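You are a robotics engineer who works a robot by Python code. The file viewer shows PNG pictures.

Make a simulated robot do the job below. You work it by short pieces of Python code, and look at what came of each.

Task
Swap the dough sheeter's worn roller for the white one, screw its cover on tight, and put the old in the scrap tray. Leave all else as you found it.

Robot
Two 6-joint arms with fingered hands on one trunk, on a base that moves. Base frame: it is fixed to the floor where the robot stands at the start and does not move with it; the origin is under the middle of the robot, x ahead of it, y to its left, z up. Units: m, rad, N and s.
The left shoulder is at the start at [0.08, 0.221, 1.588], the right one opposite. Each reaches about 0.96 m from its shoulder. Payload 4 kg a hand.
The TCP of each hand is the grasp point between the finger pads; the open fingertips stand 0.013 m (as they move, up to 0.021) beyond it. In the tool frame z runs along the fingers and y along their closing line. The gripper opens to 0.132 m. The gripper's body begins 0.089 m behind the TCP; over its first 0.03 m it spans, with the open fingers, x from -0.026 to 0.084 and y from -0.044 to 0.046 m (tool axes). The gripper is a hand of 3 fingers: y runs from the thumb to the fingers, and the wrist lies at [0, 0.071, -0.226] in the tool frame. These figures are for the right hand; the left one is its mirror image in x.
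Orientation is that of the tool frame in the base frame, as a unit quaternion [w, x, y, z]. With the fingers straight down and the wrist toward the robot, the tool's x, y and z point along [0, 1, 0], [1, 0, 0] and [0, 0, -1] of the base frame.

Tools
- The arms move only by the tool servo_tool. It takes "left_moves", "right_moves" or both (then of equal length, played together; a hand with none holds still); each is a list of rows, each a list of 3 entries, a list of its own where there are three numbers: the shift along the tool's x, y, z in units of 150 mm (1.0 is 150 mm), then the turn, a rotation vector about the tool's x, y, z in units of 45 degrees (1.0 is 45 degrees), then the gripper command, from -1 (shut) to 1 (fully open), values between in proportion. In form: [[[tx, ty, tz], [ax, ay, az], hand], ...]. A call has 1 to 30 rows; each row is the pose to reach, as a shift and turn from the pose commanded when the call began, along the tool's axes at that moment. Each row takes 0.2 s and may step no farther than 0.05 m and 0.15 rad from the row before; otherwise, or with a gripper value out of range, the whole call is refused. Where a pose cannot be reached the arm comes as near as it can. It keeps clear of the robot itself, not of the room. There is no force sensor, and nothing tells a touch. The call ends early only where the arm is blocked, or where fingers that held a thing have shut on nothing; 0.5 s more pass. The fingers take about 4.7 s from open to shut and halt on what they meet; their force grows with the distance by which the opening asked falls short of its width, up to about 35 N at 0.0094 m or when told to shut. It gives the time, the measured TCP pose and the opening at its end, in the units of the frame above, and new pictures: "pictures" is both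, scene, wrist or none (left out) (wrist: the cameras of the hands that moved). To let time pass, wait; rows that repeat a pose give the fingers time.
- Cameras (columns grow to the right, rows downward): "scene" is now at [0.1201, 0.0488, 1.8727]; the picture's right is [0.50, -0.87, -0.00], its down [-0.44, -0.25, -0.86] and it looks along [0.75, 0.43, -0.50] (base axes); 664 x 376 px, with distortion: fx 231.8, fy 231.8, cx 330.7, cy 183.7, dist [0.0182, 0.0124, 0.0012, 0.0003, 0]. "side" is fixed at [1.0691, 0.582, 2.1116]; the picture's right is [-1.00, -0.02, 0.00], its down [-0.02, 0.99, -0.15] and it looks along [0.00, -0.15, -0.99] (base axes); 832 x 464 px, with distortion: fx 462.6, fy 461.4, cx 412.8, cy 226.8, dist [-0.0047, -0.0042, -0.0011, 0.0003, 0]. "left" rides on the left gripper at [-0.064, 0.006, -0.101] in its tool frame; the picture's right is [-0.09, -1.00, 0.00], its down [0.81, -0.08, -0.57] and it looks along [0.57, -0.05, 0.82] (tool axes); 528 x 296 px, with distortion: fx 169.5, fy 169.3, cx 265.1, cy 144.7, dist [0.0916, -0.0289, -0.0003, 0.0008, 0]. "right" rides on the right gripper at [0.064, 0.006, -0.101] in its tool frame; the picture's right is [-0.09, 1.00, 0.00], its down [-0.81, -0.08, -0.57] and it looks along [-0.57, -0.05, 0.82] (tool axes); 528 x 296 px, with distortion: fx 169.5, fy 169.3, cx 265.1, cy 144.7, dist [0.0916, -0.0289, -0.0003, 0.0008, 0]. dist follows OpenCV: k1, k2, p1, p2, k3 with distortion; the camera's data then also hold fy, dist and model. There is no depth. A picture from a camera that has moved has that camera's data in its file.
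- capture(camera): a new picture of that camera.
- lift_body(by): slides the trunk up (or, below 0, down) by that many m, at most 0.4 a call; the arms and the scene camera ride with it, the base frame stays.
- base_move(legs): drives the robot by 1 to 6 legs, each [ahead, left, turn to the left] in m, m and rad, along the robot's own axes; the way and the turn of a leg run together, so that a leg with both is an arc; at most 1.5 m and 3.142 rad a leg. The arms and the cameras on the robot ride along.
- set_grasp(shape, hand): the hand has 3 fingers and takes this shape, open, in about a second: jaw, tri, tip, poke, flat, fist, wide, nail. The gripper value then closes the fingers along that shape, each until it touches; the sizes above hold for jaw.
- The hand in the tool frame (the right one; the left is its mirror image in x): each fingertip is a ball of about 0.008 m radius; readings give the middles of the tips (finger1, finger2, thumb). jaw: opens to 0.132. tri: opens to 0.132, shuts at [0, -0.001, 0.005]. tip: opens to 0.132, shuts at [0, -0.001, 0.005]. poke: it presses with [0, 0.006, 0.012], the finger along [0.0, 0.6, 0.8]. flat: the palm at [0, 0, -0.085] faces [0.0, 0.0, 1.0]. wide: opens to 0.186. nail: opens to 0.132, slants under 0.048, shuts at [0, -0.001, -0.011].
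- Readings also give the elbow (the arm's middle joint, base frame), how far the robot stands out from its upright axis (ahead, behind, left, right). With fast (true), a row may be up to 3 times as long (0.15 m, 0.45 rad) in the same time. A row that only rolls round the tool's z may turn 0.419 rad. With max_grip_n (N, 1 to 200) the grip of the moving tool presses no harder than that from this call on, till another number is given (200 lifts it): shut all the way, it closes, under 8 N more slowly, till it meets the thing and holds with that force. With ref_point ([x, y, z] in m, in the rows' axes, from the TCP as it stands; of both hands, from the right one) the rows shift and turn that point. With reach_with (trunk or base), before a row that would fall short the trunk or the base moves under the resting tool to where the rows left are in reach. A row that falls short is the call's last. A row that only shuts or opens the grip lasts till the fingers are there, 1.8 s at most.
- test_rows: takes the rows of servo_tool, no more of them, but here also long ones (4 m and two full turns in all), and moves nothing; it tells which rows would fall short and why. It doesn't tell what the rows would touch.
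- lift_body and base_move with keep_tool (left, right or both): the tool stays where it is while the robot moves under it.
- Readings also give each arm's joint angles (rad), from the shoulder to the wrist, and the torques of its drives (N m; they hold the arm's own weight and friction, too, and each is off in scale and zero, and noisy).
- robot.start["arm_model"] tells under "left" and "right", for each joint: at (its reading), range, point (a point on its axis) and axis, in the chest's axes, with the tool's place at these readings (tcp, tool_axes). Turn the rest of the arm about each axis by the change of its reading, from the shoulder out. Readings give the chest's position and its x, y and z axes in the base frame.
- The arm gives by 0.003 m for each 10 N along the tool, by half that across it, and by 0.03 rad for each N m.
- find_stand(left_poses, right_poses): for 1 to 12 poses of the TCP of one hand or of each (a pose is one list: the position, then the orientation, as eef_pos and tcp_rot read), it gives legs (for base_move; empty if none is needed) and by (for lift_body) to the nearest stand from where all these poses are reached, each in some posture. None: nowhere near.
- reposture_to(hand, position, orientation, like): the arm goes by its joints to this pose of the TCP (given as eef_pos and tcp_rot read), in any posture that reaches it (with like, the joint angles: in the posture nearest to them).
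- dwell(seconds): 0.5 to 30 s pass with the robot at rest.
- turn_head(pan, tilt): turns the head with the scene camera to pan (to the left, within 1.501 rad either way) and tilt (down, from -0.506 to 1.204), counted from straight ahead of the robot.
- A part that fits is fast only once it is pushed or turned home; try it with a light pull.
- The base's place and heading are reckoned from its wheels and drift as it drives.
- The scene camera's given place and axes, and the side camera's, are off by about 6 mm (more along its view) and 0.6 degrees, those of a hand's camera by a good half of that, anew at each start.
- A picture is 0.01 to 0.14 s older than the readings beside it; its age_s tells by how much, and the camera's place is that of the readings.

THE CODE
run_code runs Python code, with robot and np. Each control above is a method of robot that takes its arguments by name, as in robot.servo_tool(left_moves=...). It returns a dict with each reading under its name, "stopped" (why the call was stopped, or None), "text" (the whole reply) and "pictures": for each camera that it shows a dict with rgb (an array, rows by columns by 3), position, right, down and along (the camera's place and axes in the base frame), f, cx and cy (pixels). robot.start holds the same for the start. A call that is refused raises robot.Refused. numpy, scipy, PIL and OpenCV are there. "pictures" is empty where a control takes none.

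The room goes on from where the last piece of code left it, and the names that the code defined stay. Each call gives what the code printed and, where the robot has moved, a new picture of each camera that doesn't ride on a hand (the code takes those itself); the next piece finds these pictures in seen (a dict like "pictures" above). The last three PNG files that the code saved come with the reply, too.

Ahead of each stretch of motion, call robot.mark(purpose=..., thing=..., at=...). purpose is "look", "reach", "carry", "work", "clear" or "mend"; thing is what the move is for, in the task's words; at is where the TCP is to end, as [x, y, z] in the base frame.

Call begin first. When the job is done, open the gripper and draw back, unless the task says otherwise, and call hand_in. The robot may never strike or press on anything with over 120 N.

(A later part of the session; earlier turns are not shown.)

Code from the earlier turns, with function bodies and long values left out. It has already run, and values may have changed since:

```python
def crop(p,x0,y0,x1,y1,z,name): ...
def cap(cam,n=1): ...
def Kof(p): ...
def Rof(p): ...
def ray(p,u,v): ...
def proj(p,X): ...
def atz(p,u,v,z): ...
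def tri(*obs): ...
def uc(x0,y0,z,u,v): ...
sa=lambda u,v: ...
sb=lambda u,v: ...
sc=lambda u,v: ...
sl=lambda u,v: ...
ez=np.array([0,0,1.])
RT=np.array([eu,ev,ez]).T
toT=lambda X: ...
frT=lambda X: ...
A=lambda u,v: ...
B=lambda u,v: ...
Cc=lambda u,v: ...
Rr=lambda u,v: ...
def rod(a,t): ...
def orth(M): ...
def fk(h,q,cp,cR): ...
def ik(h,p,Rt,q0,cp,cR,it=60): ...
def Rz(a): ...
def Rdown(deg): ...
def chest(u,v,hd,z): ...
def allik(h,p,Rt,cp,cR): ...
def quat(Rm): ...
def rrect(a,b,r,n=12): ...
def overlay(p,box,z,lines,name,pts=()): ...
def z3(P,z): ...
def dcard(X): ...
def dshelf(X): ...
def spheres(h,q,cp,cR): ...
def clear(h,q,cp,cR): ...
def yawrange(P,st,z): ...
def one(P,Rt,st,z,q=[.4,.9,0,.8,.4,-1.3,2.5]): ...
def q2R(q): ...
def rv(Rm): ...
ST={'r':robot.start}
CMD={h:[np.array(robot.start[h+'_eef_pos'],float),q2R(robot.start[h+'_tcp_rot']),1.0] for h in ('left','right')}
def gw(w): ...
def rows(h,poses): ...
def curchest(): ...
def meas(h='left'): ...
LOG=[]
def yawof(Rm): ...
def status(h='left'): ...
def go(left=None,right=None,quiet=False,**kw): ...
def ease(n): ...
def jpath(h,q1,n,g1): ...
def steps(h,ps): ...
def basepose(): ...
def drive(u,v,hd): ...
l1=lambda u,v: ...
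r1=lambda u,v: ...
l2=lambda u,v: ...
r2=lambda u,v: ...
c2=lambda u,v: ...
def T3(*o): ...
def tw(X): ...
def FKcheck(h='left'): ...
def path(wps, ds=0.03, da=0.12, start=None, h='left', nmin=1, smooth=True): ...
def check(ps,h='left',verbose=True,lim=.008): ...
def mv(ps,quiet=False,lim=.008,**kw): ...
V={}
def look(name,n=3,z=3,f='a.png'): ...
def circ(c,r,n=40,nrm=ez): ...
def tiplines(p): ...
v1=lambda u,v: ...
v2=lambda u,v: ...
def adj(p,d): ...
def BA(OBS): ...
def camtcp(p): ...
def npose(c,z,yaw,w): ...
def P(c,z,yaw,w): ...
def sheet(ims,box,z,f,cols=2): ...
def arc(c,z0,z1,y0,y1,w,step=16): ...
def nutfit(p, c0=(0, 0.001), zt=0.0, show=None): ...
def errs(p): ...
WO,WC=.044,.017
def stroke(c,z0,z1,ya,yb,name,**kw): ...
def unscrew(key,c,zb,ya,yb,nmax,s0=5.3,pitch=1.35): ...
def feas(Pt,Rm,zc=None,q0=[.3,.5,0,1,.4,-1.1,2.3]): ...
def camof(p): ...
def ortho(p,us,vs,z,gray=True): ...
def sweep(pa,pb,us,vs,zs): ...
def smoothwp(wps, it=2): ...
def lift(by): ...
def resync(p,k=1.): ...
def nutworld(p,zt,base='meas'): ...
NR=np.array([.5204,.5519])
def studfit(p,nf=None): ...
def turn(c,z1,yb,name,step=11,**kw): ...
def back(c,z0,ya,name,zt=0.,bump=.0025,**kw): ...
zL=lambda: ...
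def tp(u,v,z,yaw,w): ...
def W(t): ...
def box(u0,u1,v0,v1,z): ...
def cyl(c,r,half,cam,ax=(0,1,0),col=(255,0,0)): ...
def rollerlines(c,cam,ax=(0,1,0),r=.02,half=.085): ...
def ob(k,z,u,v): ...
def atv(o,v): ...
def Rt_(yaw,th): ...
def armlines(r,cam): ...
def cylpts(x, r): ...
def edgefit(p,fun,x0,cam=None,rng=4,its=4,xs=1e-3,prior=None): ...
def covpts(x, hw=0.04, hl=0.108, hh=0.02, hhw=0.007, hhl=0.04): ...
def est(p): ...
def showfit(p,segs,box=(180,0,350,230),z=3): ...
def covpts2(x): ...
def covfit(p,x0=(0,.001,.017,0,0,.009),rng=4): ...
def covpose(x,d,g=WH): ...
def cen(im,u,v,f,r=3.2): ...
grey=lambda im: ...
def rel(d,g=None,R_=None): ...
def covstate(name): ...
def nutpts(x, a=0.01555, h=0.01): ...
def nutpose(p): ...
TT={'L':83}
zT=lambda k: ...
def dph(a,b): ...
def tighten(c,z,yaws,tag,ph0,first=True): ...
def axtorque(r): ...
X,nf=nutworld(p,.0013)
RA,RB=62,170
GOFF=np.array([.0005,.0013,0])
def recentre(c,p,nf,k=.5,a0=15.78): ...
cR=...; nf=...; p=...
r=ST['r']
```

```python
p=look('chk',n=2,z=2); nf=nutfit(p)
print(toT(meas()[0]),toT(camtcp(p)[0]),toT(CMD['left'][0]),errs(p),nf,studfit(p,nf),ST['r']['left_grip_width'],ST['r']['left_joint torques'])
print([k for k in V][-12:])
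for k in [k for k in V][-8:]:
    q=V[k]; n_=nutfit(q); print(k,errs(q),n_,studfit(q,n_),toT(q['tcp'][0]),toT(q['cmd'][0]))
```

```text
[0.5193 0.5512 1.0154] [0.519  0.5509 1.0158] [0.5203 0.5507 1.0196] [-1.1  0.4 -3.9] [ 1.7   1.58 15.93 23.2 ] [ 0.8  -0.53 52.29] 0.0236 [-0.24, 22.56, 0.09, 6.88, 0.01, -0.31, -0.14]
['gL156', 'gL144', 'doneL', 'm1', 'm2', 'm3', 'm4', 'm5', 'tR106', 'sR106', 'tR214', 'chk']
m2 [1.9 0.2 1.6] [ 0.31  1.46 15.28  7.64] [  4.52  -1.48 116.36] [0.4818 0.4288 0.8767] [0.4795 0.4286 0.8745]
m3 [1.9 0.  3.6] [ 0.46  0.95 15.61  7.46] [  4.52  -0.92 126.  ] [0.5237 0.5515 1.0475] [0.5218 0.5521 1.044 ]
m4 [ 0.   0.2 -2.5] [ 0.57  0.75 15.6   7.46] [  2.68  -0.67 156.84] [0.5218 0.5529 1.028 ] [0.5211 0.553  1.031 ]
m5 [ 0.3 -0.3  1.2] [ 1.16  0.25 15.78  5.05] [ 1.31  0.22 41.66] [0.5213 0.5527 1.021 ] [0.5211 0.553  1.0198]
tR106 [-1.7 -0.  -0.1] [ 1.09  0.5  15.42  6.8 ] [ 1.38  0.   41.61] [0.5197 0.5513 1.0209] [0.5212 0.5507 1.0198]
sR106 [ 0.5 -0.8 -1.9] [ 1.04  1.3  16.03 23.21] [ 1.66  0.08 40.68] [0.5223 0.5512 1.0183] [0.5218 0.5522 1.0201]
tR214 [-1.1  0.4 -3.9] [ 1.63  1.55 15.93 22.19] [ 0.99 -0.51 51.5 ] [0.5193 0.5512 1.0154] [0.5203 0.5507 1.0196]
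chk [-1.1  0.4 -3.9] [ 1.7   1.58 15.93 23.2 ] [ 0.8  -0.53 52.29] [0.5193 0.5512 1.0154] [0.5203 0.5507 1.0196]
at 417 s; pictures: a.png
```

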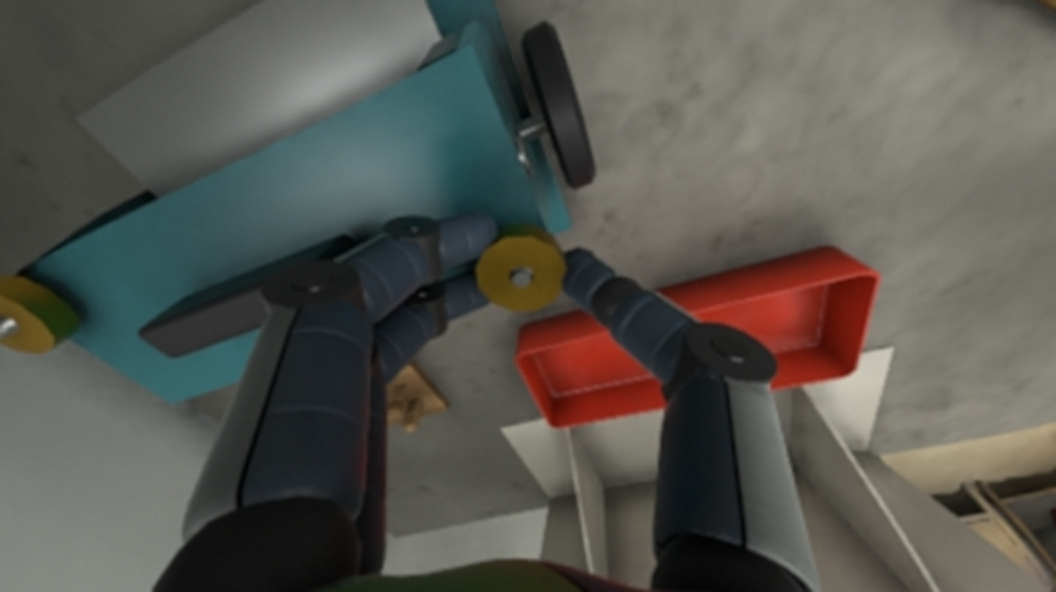

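```python
robot.mark(purpose='work',thing='cover nut (screw it down)',at=frT([*cR,1.018]).tolist())
CMD['left'][0]=CMD['left'][0]+ez*(-.0025)
def strokesR(n):
    global cR
    for i in range(n):
        p,nf=back(cR,zT('R'),RB,'sR%d'%TT['R'],bump=.0015)
        s=studfit(p,nf); print('   stud',s,'expected %.2f'%(1.33+TT['R']/360*1.3),'z %.4f'%toT(meas()[0])[2])
        if np.abs(errs(p)).max()>4.5 or abs(s[0]-(1.33+TT['R']/360*1.3))>1.2: print('stop A'); break
        CMD['left'][0]=CMD['left'][0]+ez*.3*errs(p)[2]/1000
        cR=recentre(cR,p,nf,.4); TT['R']+=RB-RA
        p,nf=turn(cR,zT('R')-.0002,RA,'tR%d'%TT['R'],max_grip_n=20)
        print('   z %.4f'%toT(meas()[0])[2],'ax %.2f'%axtorque(ST['r']))
        if np.abs(errs(p)).max()>4.5 or ST['r']['stopped']: print('stop B'); break
    print(TT,cR)
strokesR(3)
crop(V[list(V)[-1]],0,0,528,296,2,'a.png')
```

```text
sR214 t 420.2 w 0.0446 nut [ 0.24  1.02 15.6  10.35] err [0.  0.6 0.6] tau [-0.06, 0.35, -0.04]
   stud [ 2.02  0.   41.61] expected 2.10 z 1.0200
tR322 t 423.9 w 0.0263 nut [ 0.03  1.57 15.37 10.57] stud [ 1.38 -0.38 50.02] err [-0.4  0.3  1.3] yaw 62.4 tau [-1.22, 21.23, 0.19, 6.33, 0.25, -0.04, -0.21]
   z 1.0214 ax 0.17
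sR322 t 427.6 w 0.0456 nut [ 1.11  1.31 15.63 25.84] err [0.3 1.2 1.3] tau [-0.09, 0.28, 0.0]
   stud [ 2.45  0.1  45.39] expected 2.49 z 1.0213
tR430 t 431.4 w 0.0267 nut [ 1.63  1.55 15.4  25.8 ] stud [ 1.45 -0.19 51.22] err [ 1.3 -1.2  0.3] yaw 62.2 tau [-0.95, 17.77, 0.29, 5.41, 0.13, -1.45, 0.21]
   z 1.0185 ax 0.25
sR430 t 435.1 w 0.0435 nut [-0.66  0.64 15.67 13.39] err [-0.2 -0.2  0.6] tau [-0.07, 0.53, -0.03]
   stud [ 2.68  0.07 41.92] expected 2.88 z 1.0195
tR538 t 438.7 w 0.0249 nut [ 0.09  1.54 15.45 11.11] stud [ 1.54 -0.47 56.39] err [-1.3  0.3 -0.3] yaw 61.9 tau [-1.75, 22.34, 0.38, 6.7, 0.58, 0.38, -0.46]
   z 1.0185 ax 0.21
{'L': 1103, 'R': 538} [0.5207 0.5516]
at 439 s; pictures: scene, side, a.png
```

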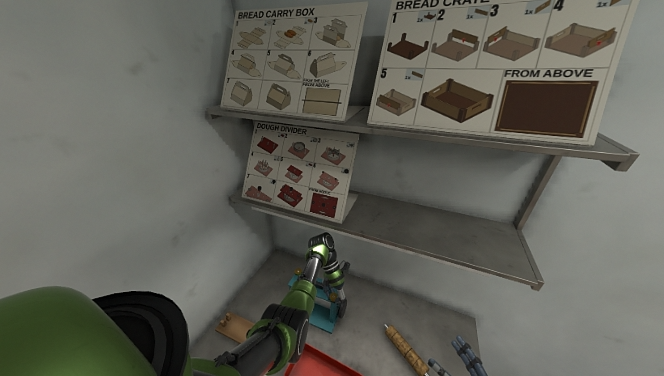

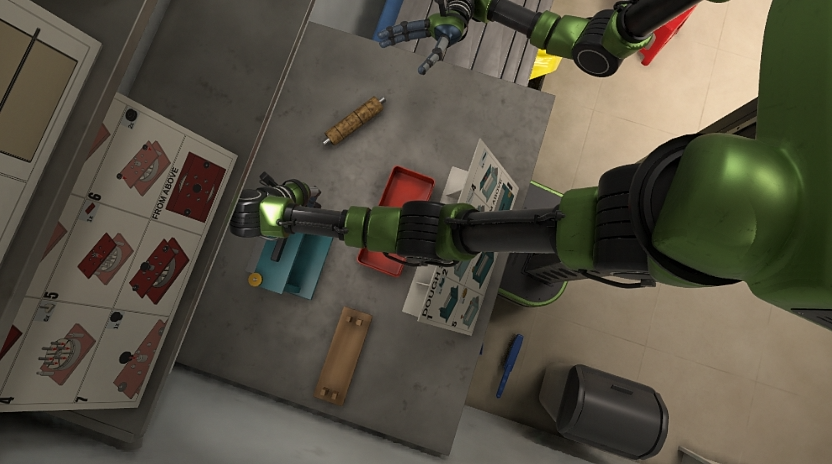

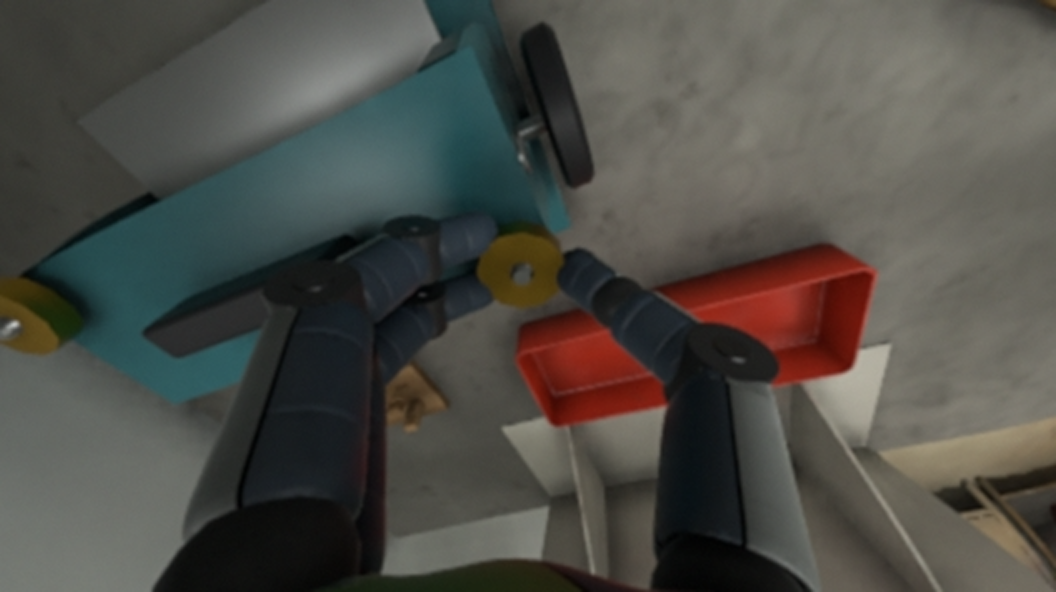

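```python
strokesR(4)
crop(V[list(V)[-1]],0,0,528,296,2,'a.png')
```

```text
sR538 t 442.4 w 0.0436 nut [ 1.01  1.18 15.84 28.79] err [-0.1  0.7 -1.5] tau [-0.06, 0.45, -0.01]
   stud [ 3.09  0.09 46.51] expected 3.27 z 1.0173
tR646 t 446.1 w 0.0243 nut [ 0.97  1.69 15.64 26.36] stud [ 1.76 -0.53 59.89] err [-1.3  0.2 -1. ] yaw 62.2 tau [-0.18, 22.51, 0.24, 7.2, -0.01, -0.26, -0.11]
   z 1.0171 ax 0.21
sR646 t 449.7 w 0.0438 nut [ 0.53  1.39 15.68 16.7 ] err [ 0.1  0.5 -0.3] tau [-0.07, 0.47, 0.0]
   stud [ 3.53  0.05 44.  ] expected 3.66 z 1.0184
tR754 t 453.4 w 0.0244 nut [ 0.64  1.45 15.45 17.07] stud [ 2.11 -0.38 57.75] err [-0.3  1.4 -0.2] yaw 62.1 tau [-1.45, 22.84, 0.17, 7.16, 0.49, -0.16, -0.27]
   z 1.0171 ax 0.22
sR754 t 457.1 w 0.0444 nut [-0.47  1.05 15.65  5.05] err [-1.1 -0.3  0.5] tau [-0.08, 0.5, 0.06]
   stud [ 3.71  0.06 43.12] expected 4.05 z 1.0184
tR862 t 460.5 w 0.0257 nut [-0.3   1.25 15.43  1.82] stud [ 1.89 -0.54 61.39] err [-0.8  0.4 -1. ] yaw 62.2 tau [-2.48, 23.03, 0.14, 7.24, 0.88, -0.02, -0.39]
   z 1.0164 ax 0.21
sR862 t 464.2 w 0.0431 nut [ 0.21  0.91 15.66 19.79] err [-0.8  0.7 -0.4] tau [-0.05, 0.52, -0.02]
   stud [ 4.2   0.01 42.58] expected 4.44 z 1.0179
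tR970 t 467.6 w 0.026 nut [ 0.96  1.67 15.51 22.74] stud [ 2.8  -0.43 60.78] err [-1.  -0.5 -1.8] yaw 61.9 tau [-0.03, 24.02, 0.28, 7.71, 0.1, -0.46, -0.09]
   z 1.0161 ax 0.23
{'L': 1103, 'R': 970} [0.521  0.5514]
at 468 s; pictures: scene, side, a.png
```

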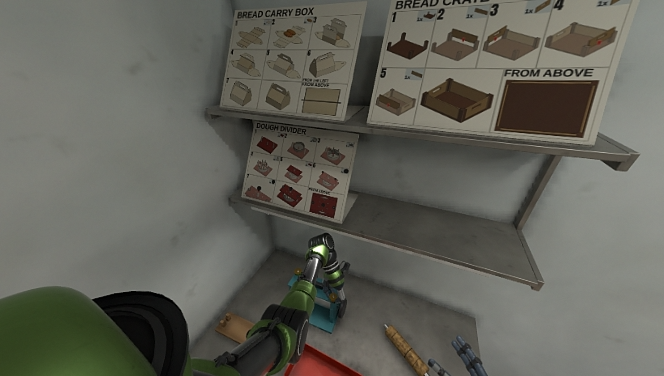

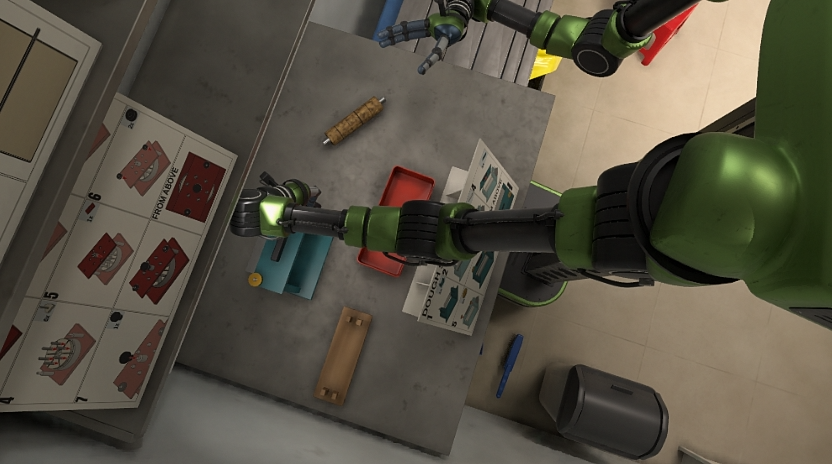

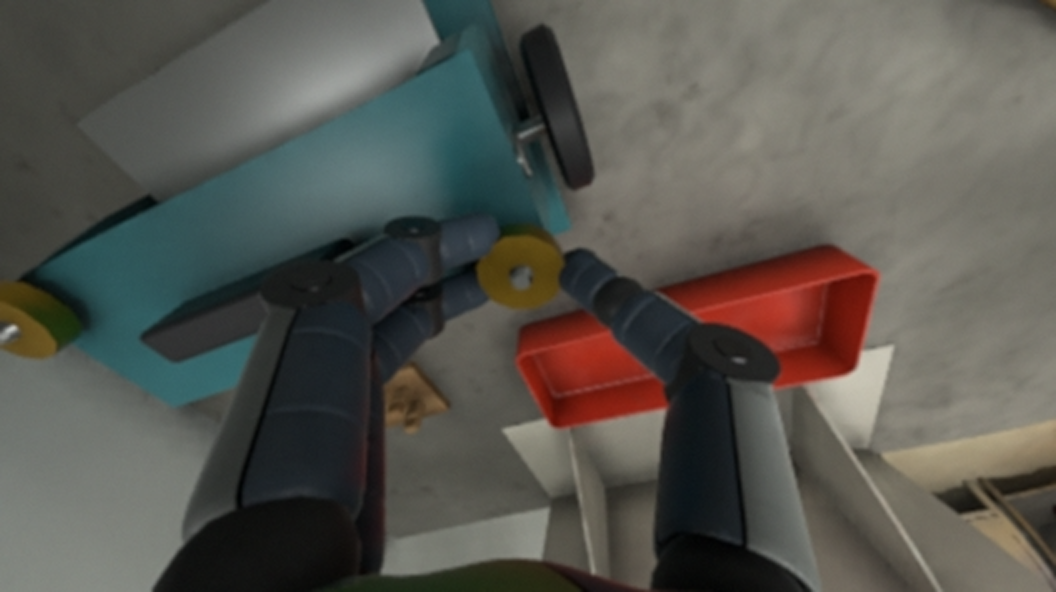

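```python
strokesR(1)
p,nf=back(cR,1.018,RB,'sR%d'%TT['R'],bump=.0015); print(studfit(p,nf),toT(meas()[0]),axtorque(ST['r']))
crop(p,0,0,528,296,2,'a.png')
```

```text
sR970 t 471.3 w 0.0434 nut [-0.41  1.41 15.52 10.08] err [-0.4  0.4  0.8] tau [-0.05, 0.49, -0.02]
   stud [ 4.5   0.1  49.47] expected 4.83 z 1.0184
tR1078 t 474.7 w 0.0254 nut [-0.15  1.31 15.19 10.15] stud [ 2.54 -0.59 61.48] err [ 0.5  0.  -0.1] yaw 62.2 tau [-0.28, 20.97, 0.08, 6.26, -0.18, -0.22, -0.14]
   z 1.0167 ax 0.26
{'L': 1103, 'R': 1078} [0.5209 0.5513]
sR1078 t 478.4 w 0.0428 nut [-1.02  2.02 15.51 25.76] err [ 0.  -0.1  0.2] tau [-0.07, 0.3, -0.04]
[ 4.8   0.16 45.9 ] [0.5222 0.5515 1.0176] -0.02344820964095257
at 478 s; pictures: scene, side, a.png
```

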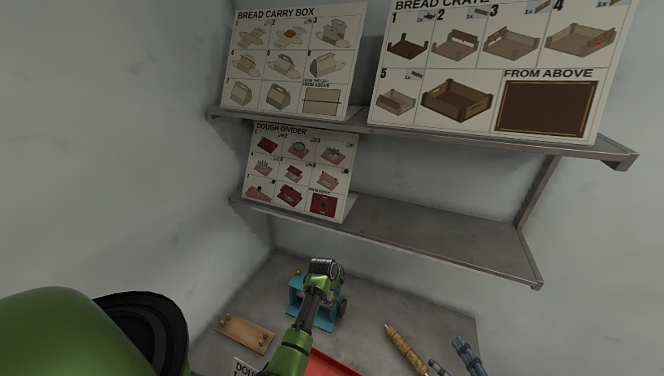

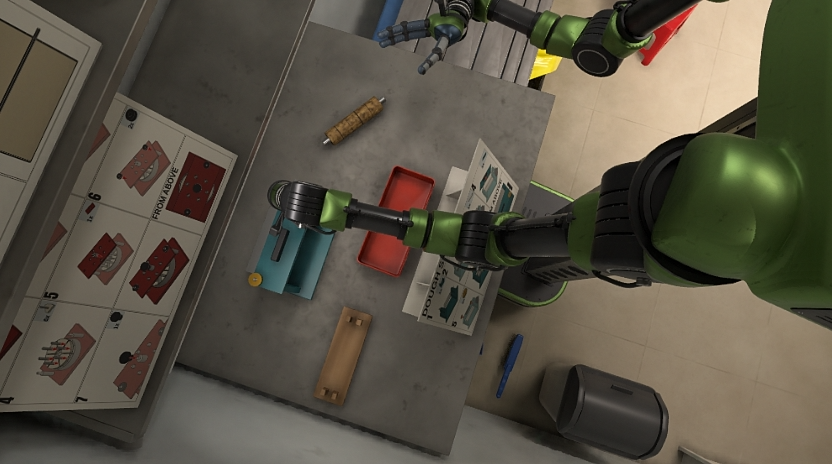

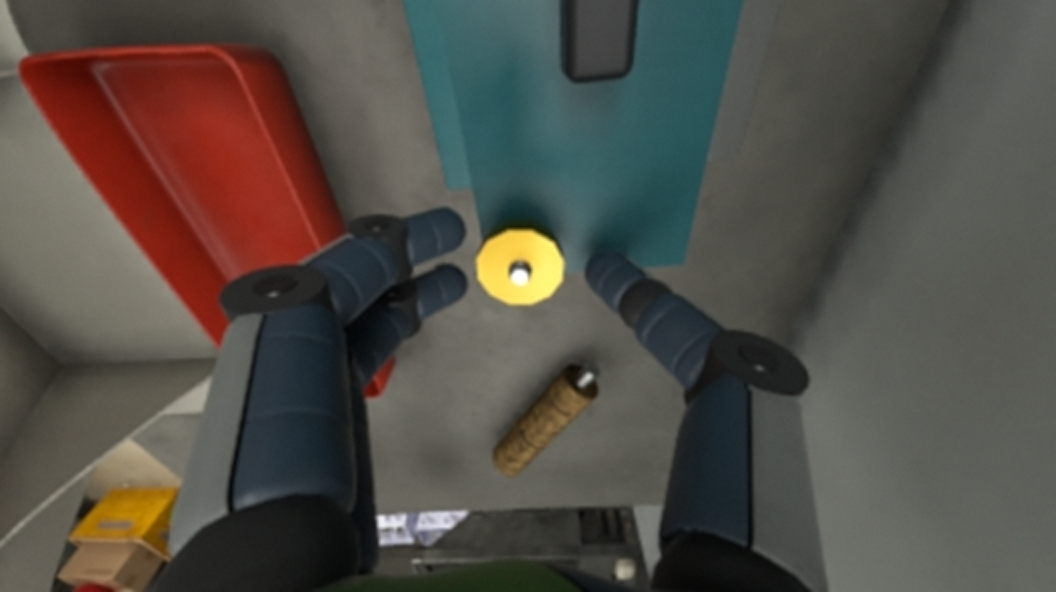

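```python
cR=recentre(cR,p,nf,.4)
robot.mark(purpose='work',thing='cover nut (tighten it)',at=frT([*cR,1.0178]).tolist())
p,nf,slip=tighten(cR,1.0178,[140,128,116,104,92,80,68],'fR',nf[3])
print('ax',axtorque(ST['r']),yawof(CMD['left'][1]))
crop(p,0,0,528,296,2,'a.png')
```

```text
fR140 t 480.8 w 0.0249 nut [-1.37  1.87 15.53 22.38] stud [ 4.93  0.07 41.4 ] err [-0.2 -1.  -0.4] yaw 140.2 tau [0.81, 19.11, 0.26, 8.16, -0.05, 0.92, -0.44]
   slip 3.4
128 w 0.0249 [-1.51  1.87 15.47 22.23] [ 5.1   0.07 41.46] [-1.6 -0.9 -0.8] yaw 128.3 [0.66, 20.02, 0.21, 7.94, 0.13, 0.88, -0.46]
   slip 3.5
116 w 0.0248 [-1.78  1.78 15.4  21.84] [ 5.09 -0.14 41.54] [-1.2 -0.4 -0.9] yaw 116.6 [0.44, 20.0, 0.15, 7.53, 0.26, 0.33, -0.29]
   slip 3.9
104 w 0.0246 [-1.84  1.77 15.34 19.64] [ 4.86 -0.11 44.61] [-1.6  0.2 -0.5] yaw 104.6 [-0.3, 23.2, 0.42, 8.51, 0.5, 0.74, -0.54]
   slip 6.1
92 w 0.0245 [-1.77  1.48 15.31 16.51] [ 3.37 -0.27 58.83] [-2.1  0.3 -1.2] yaw 92.5 [-0.71, 23.08, 0.31, 8.19, 0.37, 1.02, -0.73]
   slip 9.2
80 w 0.0244 [-2.02  1.33 15.3  13.6 ] [ 2.12 -0.33 73.33] [-1.6  0.3 -0.3] yaw 80.7 [-1.48, 24.41, 0.31, 8.56, 0.61, 1.19, -0.89]
   slip 12.2
68 w 0.0242 [-2.2   1.51 15.3   7.94] [ 2.25 -0.54 69.01] [-2.1  1.  -0.9] yaw 69.2 [-1.98, 23.98, 0.17, 7.72, 0.72, 1.18, -1.06]
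   slip 17.8
ax 0.5053064665368246 68.0
at 487 s; pictures: scene, side, a.png
```

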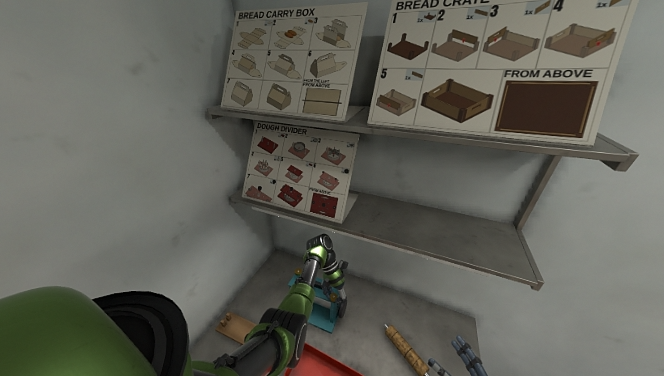

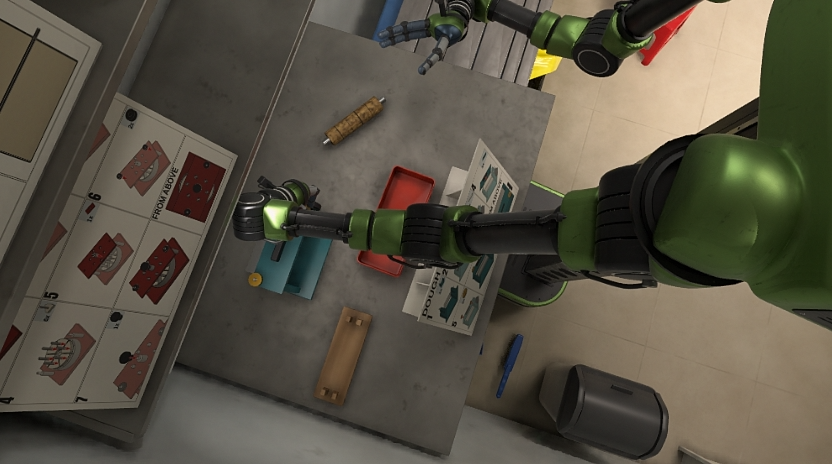

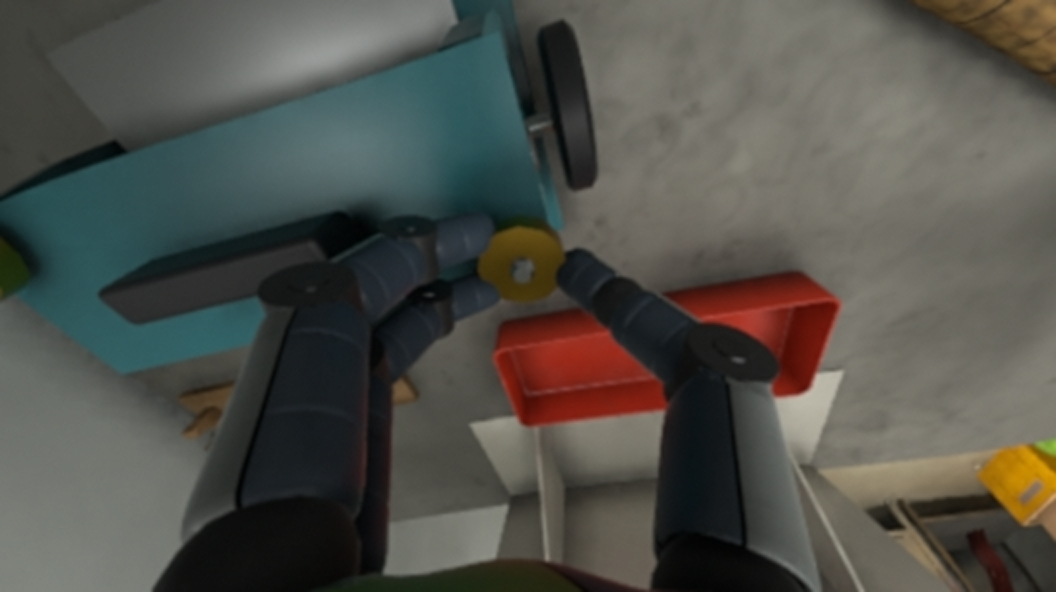

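```python
ks=list(V)
i0=ks.index('doneL')
for k in ks[i0-10:i0+1]+ks[-8:]:
    q=V[k]
    try:
        n_=nutfit(q); print(k,'yaw %.1f'%yawof(q['tcp'][1]),n_,studfit(q,n_))
    except Exception as e: print(k,e)
print(type(LOG[-1]), len(LOG))
for r in LOG[-60:]:
    try:
        R_=Rotation.from_quat(np.r_[r['left_tcp_rot'][1:],r['left_tcp_rot'][0]]).as_matrix()
        print(r['clock'],'yaw %.1f w %.4f ax %.2f'%(yawof(R_),r['left_grip_width'],axtorque(r)))
    except Exception as e: print(e); break
```

```text
fL148 yaw 147.8 [ 0.67  2.02 15.97 23.13] [ 5.07  0.07 47.62]
fL136 yaw 136.2 [ 0.63  2.11 15.92 24.76] [ 5.02 -0.14 40.65]
fL124 yaw 124.3 [ 0.68  2.1  15.86 22.81] [ 5.05 -0.04 41.07]
fL113 yaw 113.4 [ 0.68  2.03 15.81 22.57] [ 4.92 -0.07 41.62]
fL107 yaw 107.5 [ 0.83  2.01 15.72 22.01] [ 4.84 -0.02 42.73]
sL1103 yaw 192.0 [-0.59  1.48 15.48 16.89] [ 4.89 -0.19 40.86]
gL180 yaw 180.2 [-1.7   1.4  15.81  9.91] [ 5.06 -0.17 42.5 ]
gL168 yaw 168.4 [-1.65  1.25 15.92  7.84] [ 5.16 -0.17 49.04]
gL156 yaw 156.6 [-1.91  1.08 16.01  5.14] [ 5.13 -0.01 54.58]
gL144 yaw 144.6 [-3.27  1.55 15.85 28.2 ] [ 5.21 -0.01 44.36]
doneL yaw 144.2 [ 3.49  5.36 12.03 20.27] [  3.39  -0.01 233.01]
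sR1078 yaw 170.0 [-1.02  2.02 15.51 25.76] [ 4.8   0.16 45.9 ]
fR140 yaw 140.2 [-1.37  1.87 15.53 22.38] [ 4.93  0.07 41.4 ]
fR128 yaw 128.3 [-1.51  1.87 15.47 22.23] [ 5.1   0.07 41.46]
fR116 yaw 116.6 [-1.78  1.78 15.4  21.84] [ 5.09 -0.14 41.54]
fR104 yaw 104.6 [-1.84  1.77 15.34 19.64] [ 4.86 -0.11 44.61]
fR92 yaw 92.5 [-1.77  1.48 15.31 16.51] [ 3.37 -0.27 58.83]
fR80 yaw 80.7 [-2.02  1.33 15.3  13.6 ] [ 2.12 -0.33 73.33]
fR68 yaw 69.2 [-2.2   1.51 15.3   7.94] [ 2.25 -0.54 69.01]
<class 'tuple'> 154
name 'Rotation' is not defined
at 487 s; pictures: none, as the robot has not moved
```

```python
for r,c in LOG[-52:]:
    print(r['clock'],toT(c[0]).round(3),'yaw %.1f w %.4f ax %.2f'%(yawof(c[1]),r['left_grip_width'],axtorque(r)))
```

```text
351.4 [0.574 0.741 1.018] yaw 107.0 w 0.0240 ax 0.20
354.7 [0.574 0.743 1.018] yaw 192.0 w 0.0459 ax -0.11
358.0 [0.574 0.741 1.018] yaw 107.0 w 0.0244 ax 0.16
361.2 [0.574 0.743 1.018] yaw 192.0 w 0.0439 ax -0.07
364.5 [0.573 0.741 1.018] yaw 107.0 w 0.0258 ax 0.18
367.7 [0.574 0.743 1.018] yaw 192.0 w 0.0437 ax -0.10
371.0 [0.574 0.741 1.018] yaw 107.0 w 0.0251 ax 0.23
374.3 [0.574 0.743 1.018] yaw 192.0 w 0.0447 ax -0.11
377.1 [0.574 0.742 1.018] yaw 148.0 w 0.0270 ax 0.16
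378.1 [0.574 0.742 1.018] yaw 136.0 w 0.0270 ax 0.15
379.0 [0.574 0.741 1.018] yaw 124.0 w 0.0270 ax 0.19
380.2 [0.574 0.741 1.018] yaw 113.0 w 0.0270 ax 0.28
381.0 [0.574 0.741 1.018] yaw 107.0 w 0.0270 ax 0.26
384.3 [0.574 0.743 1.018] yaw 192.0 w 0.0440 ax -0.10
386.1 [0.574 0.743 1.018] yaw 180.0 w 0.0262 ax 0.15
387.1 [0.574 0.742 1.018] yaw 168.0 w 0.0262 ax 0.22
388.1 [0.574 0.742 1.018] yaw 156.0 w 0.0263 ax 0.20
389.0 [0.574 0.742 1.018] yaw 144.0 w 0.0257 ax 0.50
391.2 [0.572 0.742 1.041] yaw 144.0 w 0.0492 ax 0.03
392.9 [0.485 0.66  1.046] yaw 125.0 w 0.0493 ax 0.06
397.1 [0.479 0.429 0.896] yaw 102.0 w 0.0493 ax 0.13
400.0 [0.479 0.429 0.874] yaw 102.0 w 0.0256 ax 0.11
403.2 [0.522 0.552 1.044] yaw 168.0 w 0.0250 ax -0.07
404.9 [0.521 0.553 1.031] yaw 168.0 w 0.0253 ax 0.06
406.2 [0.521 0.553 1.02 ] yaw 168.0 w 0.0249 ax 0.05
409.4 [0.521 0.551 1.02 ] yaw 62.0 w 0.0252 ax 0.20
413.0 [0.522 0.552 1.02 ] yaw 170.0 w 0.0423 ax -0.10
416.5 [0.52  0.551 1.02 ] yaw 62.0 w 0.0236 ax 0.25
420.2 [0.522 0.552 1.02 ] yaw 170.0 w 0.0446 ax -0.03
423.9 [0.52  0.55  1.019] yaw 62.0 w 0.0263 ax 0.17
427.6 [0.522 0.552 1.019] yaw 170.0 w 0.0456 ax -0.08
431.4 [0.52  0.55  1.019] yaw 62.0 w 0.0267 ax 0.25
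435.1 [0.522 0.552 1.019] yaw 170.0 w 0.0435 ax -0.06
438.7 [0.521 0.55  1.018] yaw 62.0 w 0.0249 ax 0.21
442.4 [0.522 0.552 1.019] yaw 170.0 w 0.0436 ax -0.07
446.1 [0.521 0.55  1.018] yaw 62.0 w 0.0243 ax 0.21
449.7 [0.522 0.552 1.018] yaw 170.0 w 0.0438 ax -0.09
453.4 [0.521 0.55  1.018] yaw 62.0 w 0.0244 ax 0.22
457.1 [0.522 0.552 1.018] yaw 170.0 w 0.0444 ax -0.17
460.5 [0.521 0.55  1.018] yaw 62.0 w 0.0257 ax 0.21
464.2 [0.522 0.552 1.018] yaw 170.0 w 0.0431 ax -0.07
467.6 [0.521 0.55  1.018] yaw 62.0 w 0.0260 ax 0.23
471.3 [0.522 0.552 1.018] yaw 170.0 w 0.0434 ax -0.06
474.7 [0.521 0.55  1.018] yaw 62.0 w 0.0254 ax 0.26
478.4 [0.522 0.552 1.018] yaw 170.0 w 0.0428 ax -0.02
480.8 [0.522 0.551 1.018] yaw 140.0 w 0.0249 ax 0.14
481.8 [0.522 0.551 1.018] yaw 128.0 w 0.0249 ax 0.16
482.7 [0.522 0.551 1.018] yaw 116.0 w 0.0248 ax 0.18
483.9 [0.521 0.55  1.018] yaw 104.0 w 0.0246 ax 0.23
484.8 [0.521 0.55  1.018] yaw 92.0 w 0.0245 ax 0.27
485.7 [0.521 0.55  1.018] yaw 80.0 w 0.0244 ax 0.33
486.7 [0.521 0.55  1.018] yaw 68.0 w 0.0242 ax 0.51
at 487 s; pictures: none, as the robot has not moved
```

```python
for y in (62,58,54,50,46):
    ps=arc(cR,1.0178,1.0178,68,y,WC,6); print(y,check(ps))
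print(ST['r']["left joints allow a turn about the tool's z of"])
print(robot.test_rows(left_moves=rows('left',arc(cR,1.0178,1.0178,68,50,WC,6)))['text'])
for r,c in LOG[:60]:
    print(r['clock'],toT(c[0]).round(3),'yaw %.1f w %.4f ax %.2f'%(yawof(c[1]),r['left_grip_width'],axtorque(r)))
```

```text
n 1 ikerr 0.0000 card 0.130 shelf 0.029 qend [ 0.3   0.62  0.    0.88  0.57 -1.92  1.  ] q4min 0.88 q6min -1.92 q7max 1.00
62 True
n 2 ikerr 0.0000 card 0.129 shelf 0.029 qend [ 0.29  0.64  0.    0.86  0.54 -1.95  0.93] q4min 0.86 q6min -1.95 q7max 1.01
58 True
n 4 ikerr 0.0000 card 0.125 shelf 0.029 qend [ 0.29  0.65  0.    0.83  0.51 -1.97  0.87] q4min 0.83 q6min -1.97 q7max 1.06
54 True
n 4 ikerr 0.0000 card 0.126 shelf 0.029 qend [ 0.28  0.67  0.    0.8   0.48 -1.99  0.8 ] q4min 0.80 q6min -1.99 q7max 1.04
50 True
n 5 ikerr 0.0000 card 0.126 shelf 0.029 qend [ 0.28  0.68  0.    0.78  0.45 -2.01  0.73] q4min 0.78 q6min -2.01 q7max 1.05
46 True
[0.349, -1.92]
every row is in reach
left fingertips at the last pose, as now bent (base frame): [[1.356, 0.375, 1.014], [1.339, 0.392, 1.014], [1.316, 0.363, 1.015]]
5.4 [-0.269  0.337  1.185] yaw 153.1 w 0.0661 ax 0.05
12.8 [0.485 0.575 1.06 ] yaw 100.0 w 0.0590 ax 0.10
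14.5 [0.519 0.553 1.03 ] yaw 66.0 w 0.0551 ax 0.17
16.7 [0.52  0.552 1.017] yaw 66.0 w 0.0239 ax 0.15
18.4 [0.52  0.552 1.017] yaw 86.0 w 0.0230 ax 0.08
21.4 [0.521 0.553 1.018] yaw 168.0 w 0.0230 ax -0.09
24.9 [0.52  0.552 1.018] yaw 66.0 w 0.0435 ax 0.20
28.4 [0.521 0.553 1.02 ] yaw 168.0 w 0.0259 ax -0.08
35.1 [0.521 0.553 1.018] yaw 168.0 w 0.0261 ax -0.05
42.0 [0.521 0.553 1.019] yaw 168.0 w 0.0223 ax -0.02
48.6 [0.521 0.553 1.02 ] yaw 168.0 w 0.0258 ax -0.04
55.3 [0.521 0.553 1.02 ] yaw 168.0 w 0.0258 ax -0.05
61.9 [0.521 0.553 1.02 ] yaw 168.0 w 0.0268 ax -0.14
68.4 [0.521 0.553 1.02 ] yaw 168.0 w 0.0254 ax -0.11
75.0 [0.521 0.553 1.021] yaw 168.0 w 0.0247 ax -0.10
81.5 [0.521 0.553 1.021] yaw 168.0 w 0.0244 ax -0.10
88.2 [0.521 0.553 1.022] yaw 168.0 w 0.0251 ax -0.07
89.8 [0.521 0.553 1.043] yaw 168.0 w 0.0258 ax -0.06
93.1 [0.48  0.429 0.888] yaw 102.0 w 0.0252 ax 0.08
94.8 [0.48  0.429 0.871] yaw 102.0 w 0.0257 ax 0.09
96.5 [0.48  0.429 0.871] yaw 102.0 w 0.0371 ax 0.07
100.1 [0.471 0.689 1.094] yaw 130.0 w 0.0504 ax 0.12
104.2 [0.573 0.742 1.031] yaw 102.0 w 0.0513 ax 0.08
106.7 [0.574 0.74  1.016] yaw 101.0 w 0.0269 ax 0.19
109.8 [0.575 0.742 1.016] yaw 192.0 w 0.0256 ax -0.12
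116.0 [0.575 0.742 1.016] yaw 192.0 w 0.0272 ax -0.00
119.5 [0.574 0.74  1.016] yaw 106.0 w 0.0441 ax 0.61
121.7 [0.574 0.74  1.018] yaw 106.0 w 0.0438 ax 0.09
124.8 [0.573 0.742 1.018] yaw 192.0 w 0.0255 ax -0.09
128.1 [0.573 0.74  1.018] yaw 106.0 w 0.0436 ax 0.20
131.4 [0.573 0.742 1.018] yaw 192.0 w 0.0247 ax -0.07
134.6 [0.573 0.74  1.018] yaw 106.0 w 0.0436 ax 0.15
137.7 [0.573 0.742 1.018] yaw 192.0 w 0.0239 ax -0.11
141.0 [0.573 0.74  1.018] yaw 106.0 w 0.0447 ax 0.16
144.3 [0.573 0.742 1.018] yaw 192.0 w 0.0241 ax -0.01
147.5 [0.573 0.74  1.018] yaw 106.0 w 0.0440 ax 0.19
150.8 [0.573 0.742 1.019] yaw 192.0 w 0.0257 ax -0.10
154.2 [0.573 0.74  1.018] yaw 106.0 w 0.0446 ax 0.10
157.5 [0.573 0.742 1.019] yaw 192.0 w 0.0264 ax -0.08
160.7 [0.573 0.74  1.019] yaw 106.0 w 0.0448 ax 0.21
164.0 [0.573 0.742 1.019] yaw 192.0 w 0.0260 ax -0.06
167.3 [0.573 0.74  1.019] yaw 106.0 w 0.0452 ax 0.07
170.6 [0.573 0.742 1.02 ] yaw 192.0 w 0.0258 ax -0.10
173.8 [0.573 0.74  1.019] yaw 106.0 w 0.0449 ax 0.14
177.1 [0.573 0.742 1.02 ] yaw 192.0 w 0.0258 ax -0.15
180.3 [0.573 0.74  1.02 ] yaw 106.0 w 0.0442 ax 0.18
183.6 [0.573 0.742 1.022] yaw 192.0 w 0.0228 ax -0.09
187.0 [0.573 0.74  1.02 ] yaw 106.0 w 0.0442 ax 0.11
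190.3 [0.573 0.742 1.022] yaw 192.0 w 0.0252 ax 0.01
191.8 [0.573 0.742 1.043] yaw 192.0 w 0.0258 ax -0.09
196.7 [0.576 0.409 0.884] yaw 135.0 w 0.0258 ax 0.07
197.8 [0.576 0.409 0.872] yaw 135.0 w 0.0259 ax 0.11
199.5 [0.576 0.409 0.872] yaw 135.0 w 0.0352 ax -0.02
203.3 [0.547 0.647 1.044] yaw 180.0 w 0.0406 ax -0.04
206.4 [0.546 0.646 1.02 ] yaw 180.0 w 0.0116 ax -0.03
208.4 [0.546 0.646 1.05 ] yaw 180.0 w 0.0119 ax -0.08
213.4 [0.472 0.888 0.892] yaw 180.0 w 0.0112 ax -0.00
214.6 [0.472 0.888 0.88 ] yaw 180.0 w 0.0112 ax 0.12
216.3 [0.472 0.888 0.88 ] yaw 180.0 w 0.0253 ax 0.05
220.6 [0.54  0.725 1.046] yaw 180.0 w 0.0653 ax 0.03
at 487 s; pictures: scene, side
```

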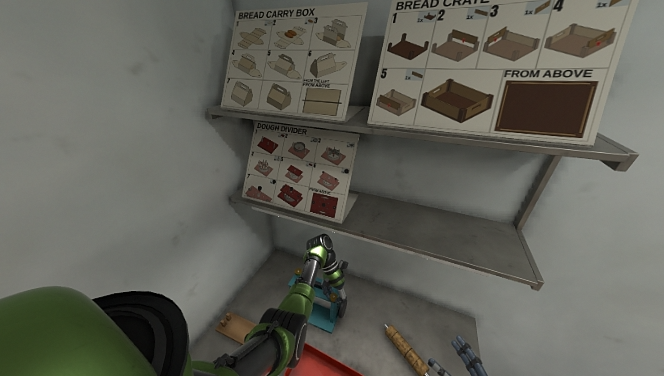

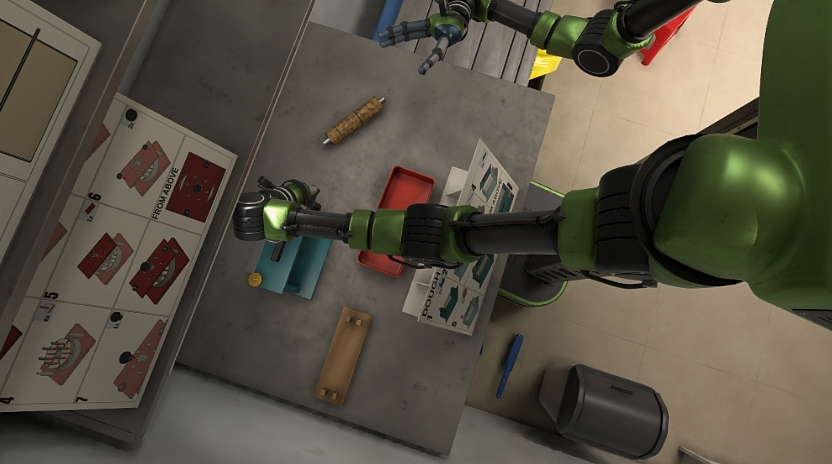

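```python
p,nf,slip=tighten(cR,1.0178,[56],'fR',nf[3],first=False)
print('ax',axtorque(ST['r']),yawof(CMD['left'][1]))
sheet([V[k] for k in ('fR92','fR80','fR68','fR56')],(215,95,315,175),6,'a.png',2)
```

```text
56 w 0.0238 [-3.15  1.39 15.21  1.61] [ 2.79 -0.72 71.93] [-3.3  2.5 -1.5] yaw 56.9 [-3.19, 25.33, 0.05, 8.3, 1.04, 0.85, -1.1]
   slip 6.3
ax 0.609189818246031 56.00000000000001
at 488 s; pictures: scene, side, a.png
```

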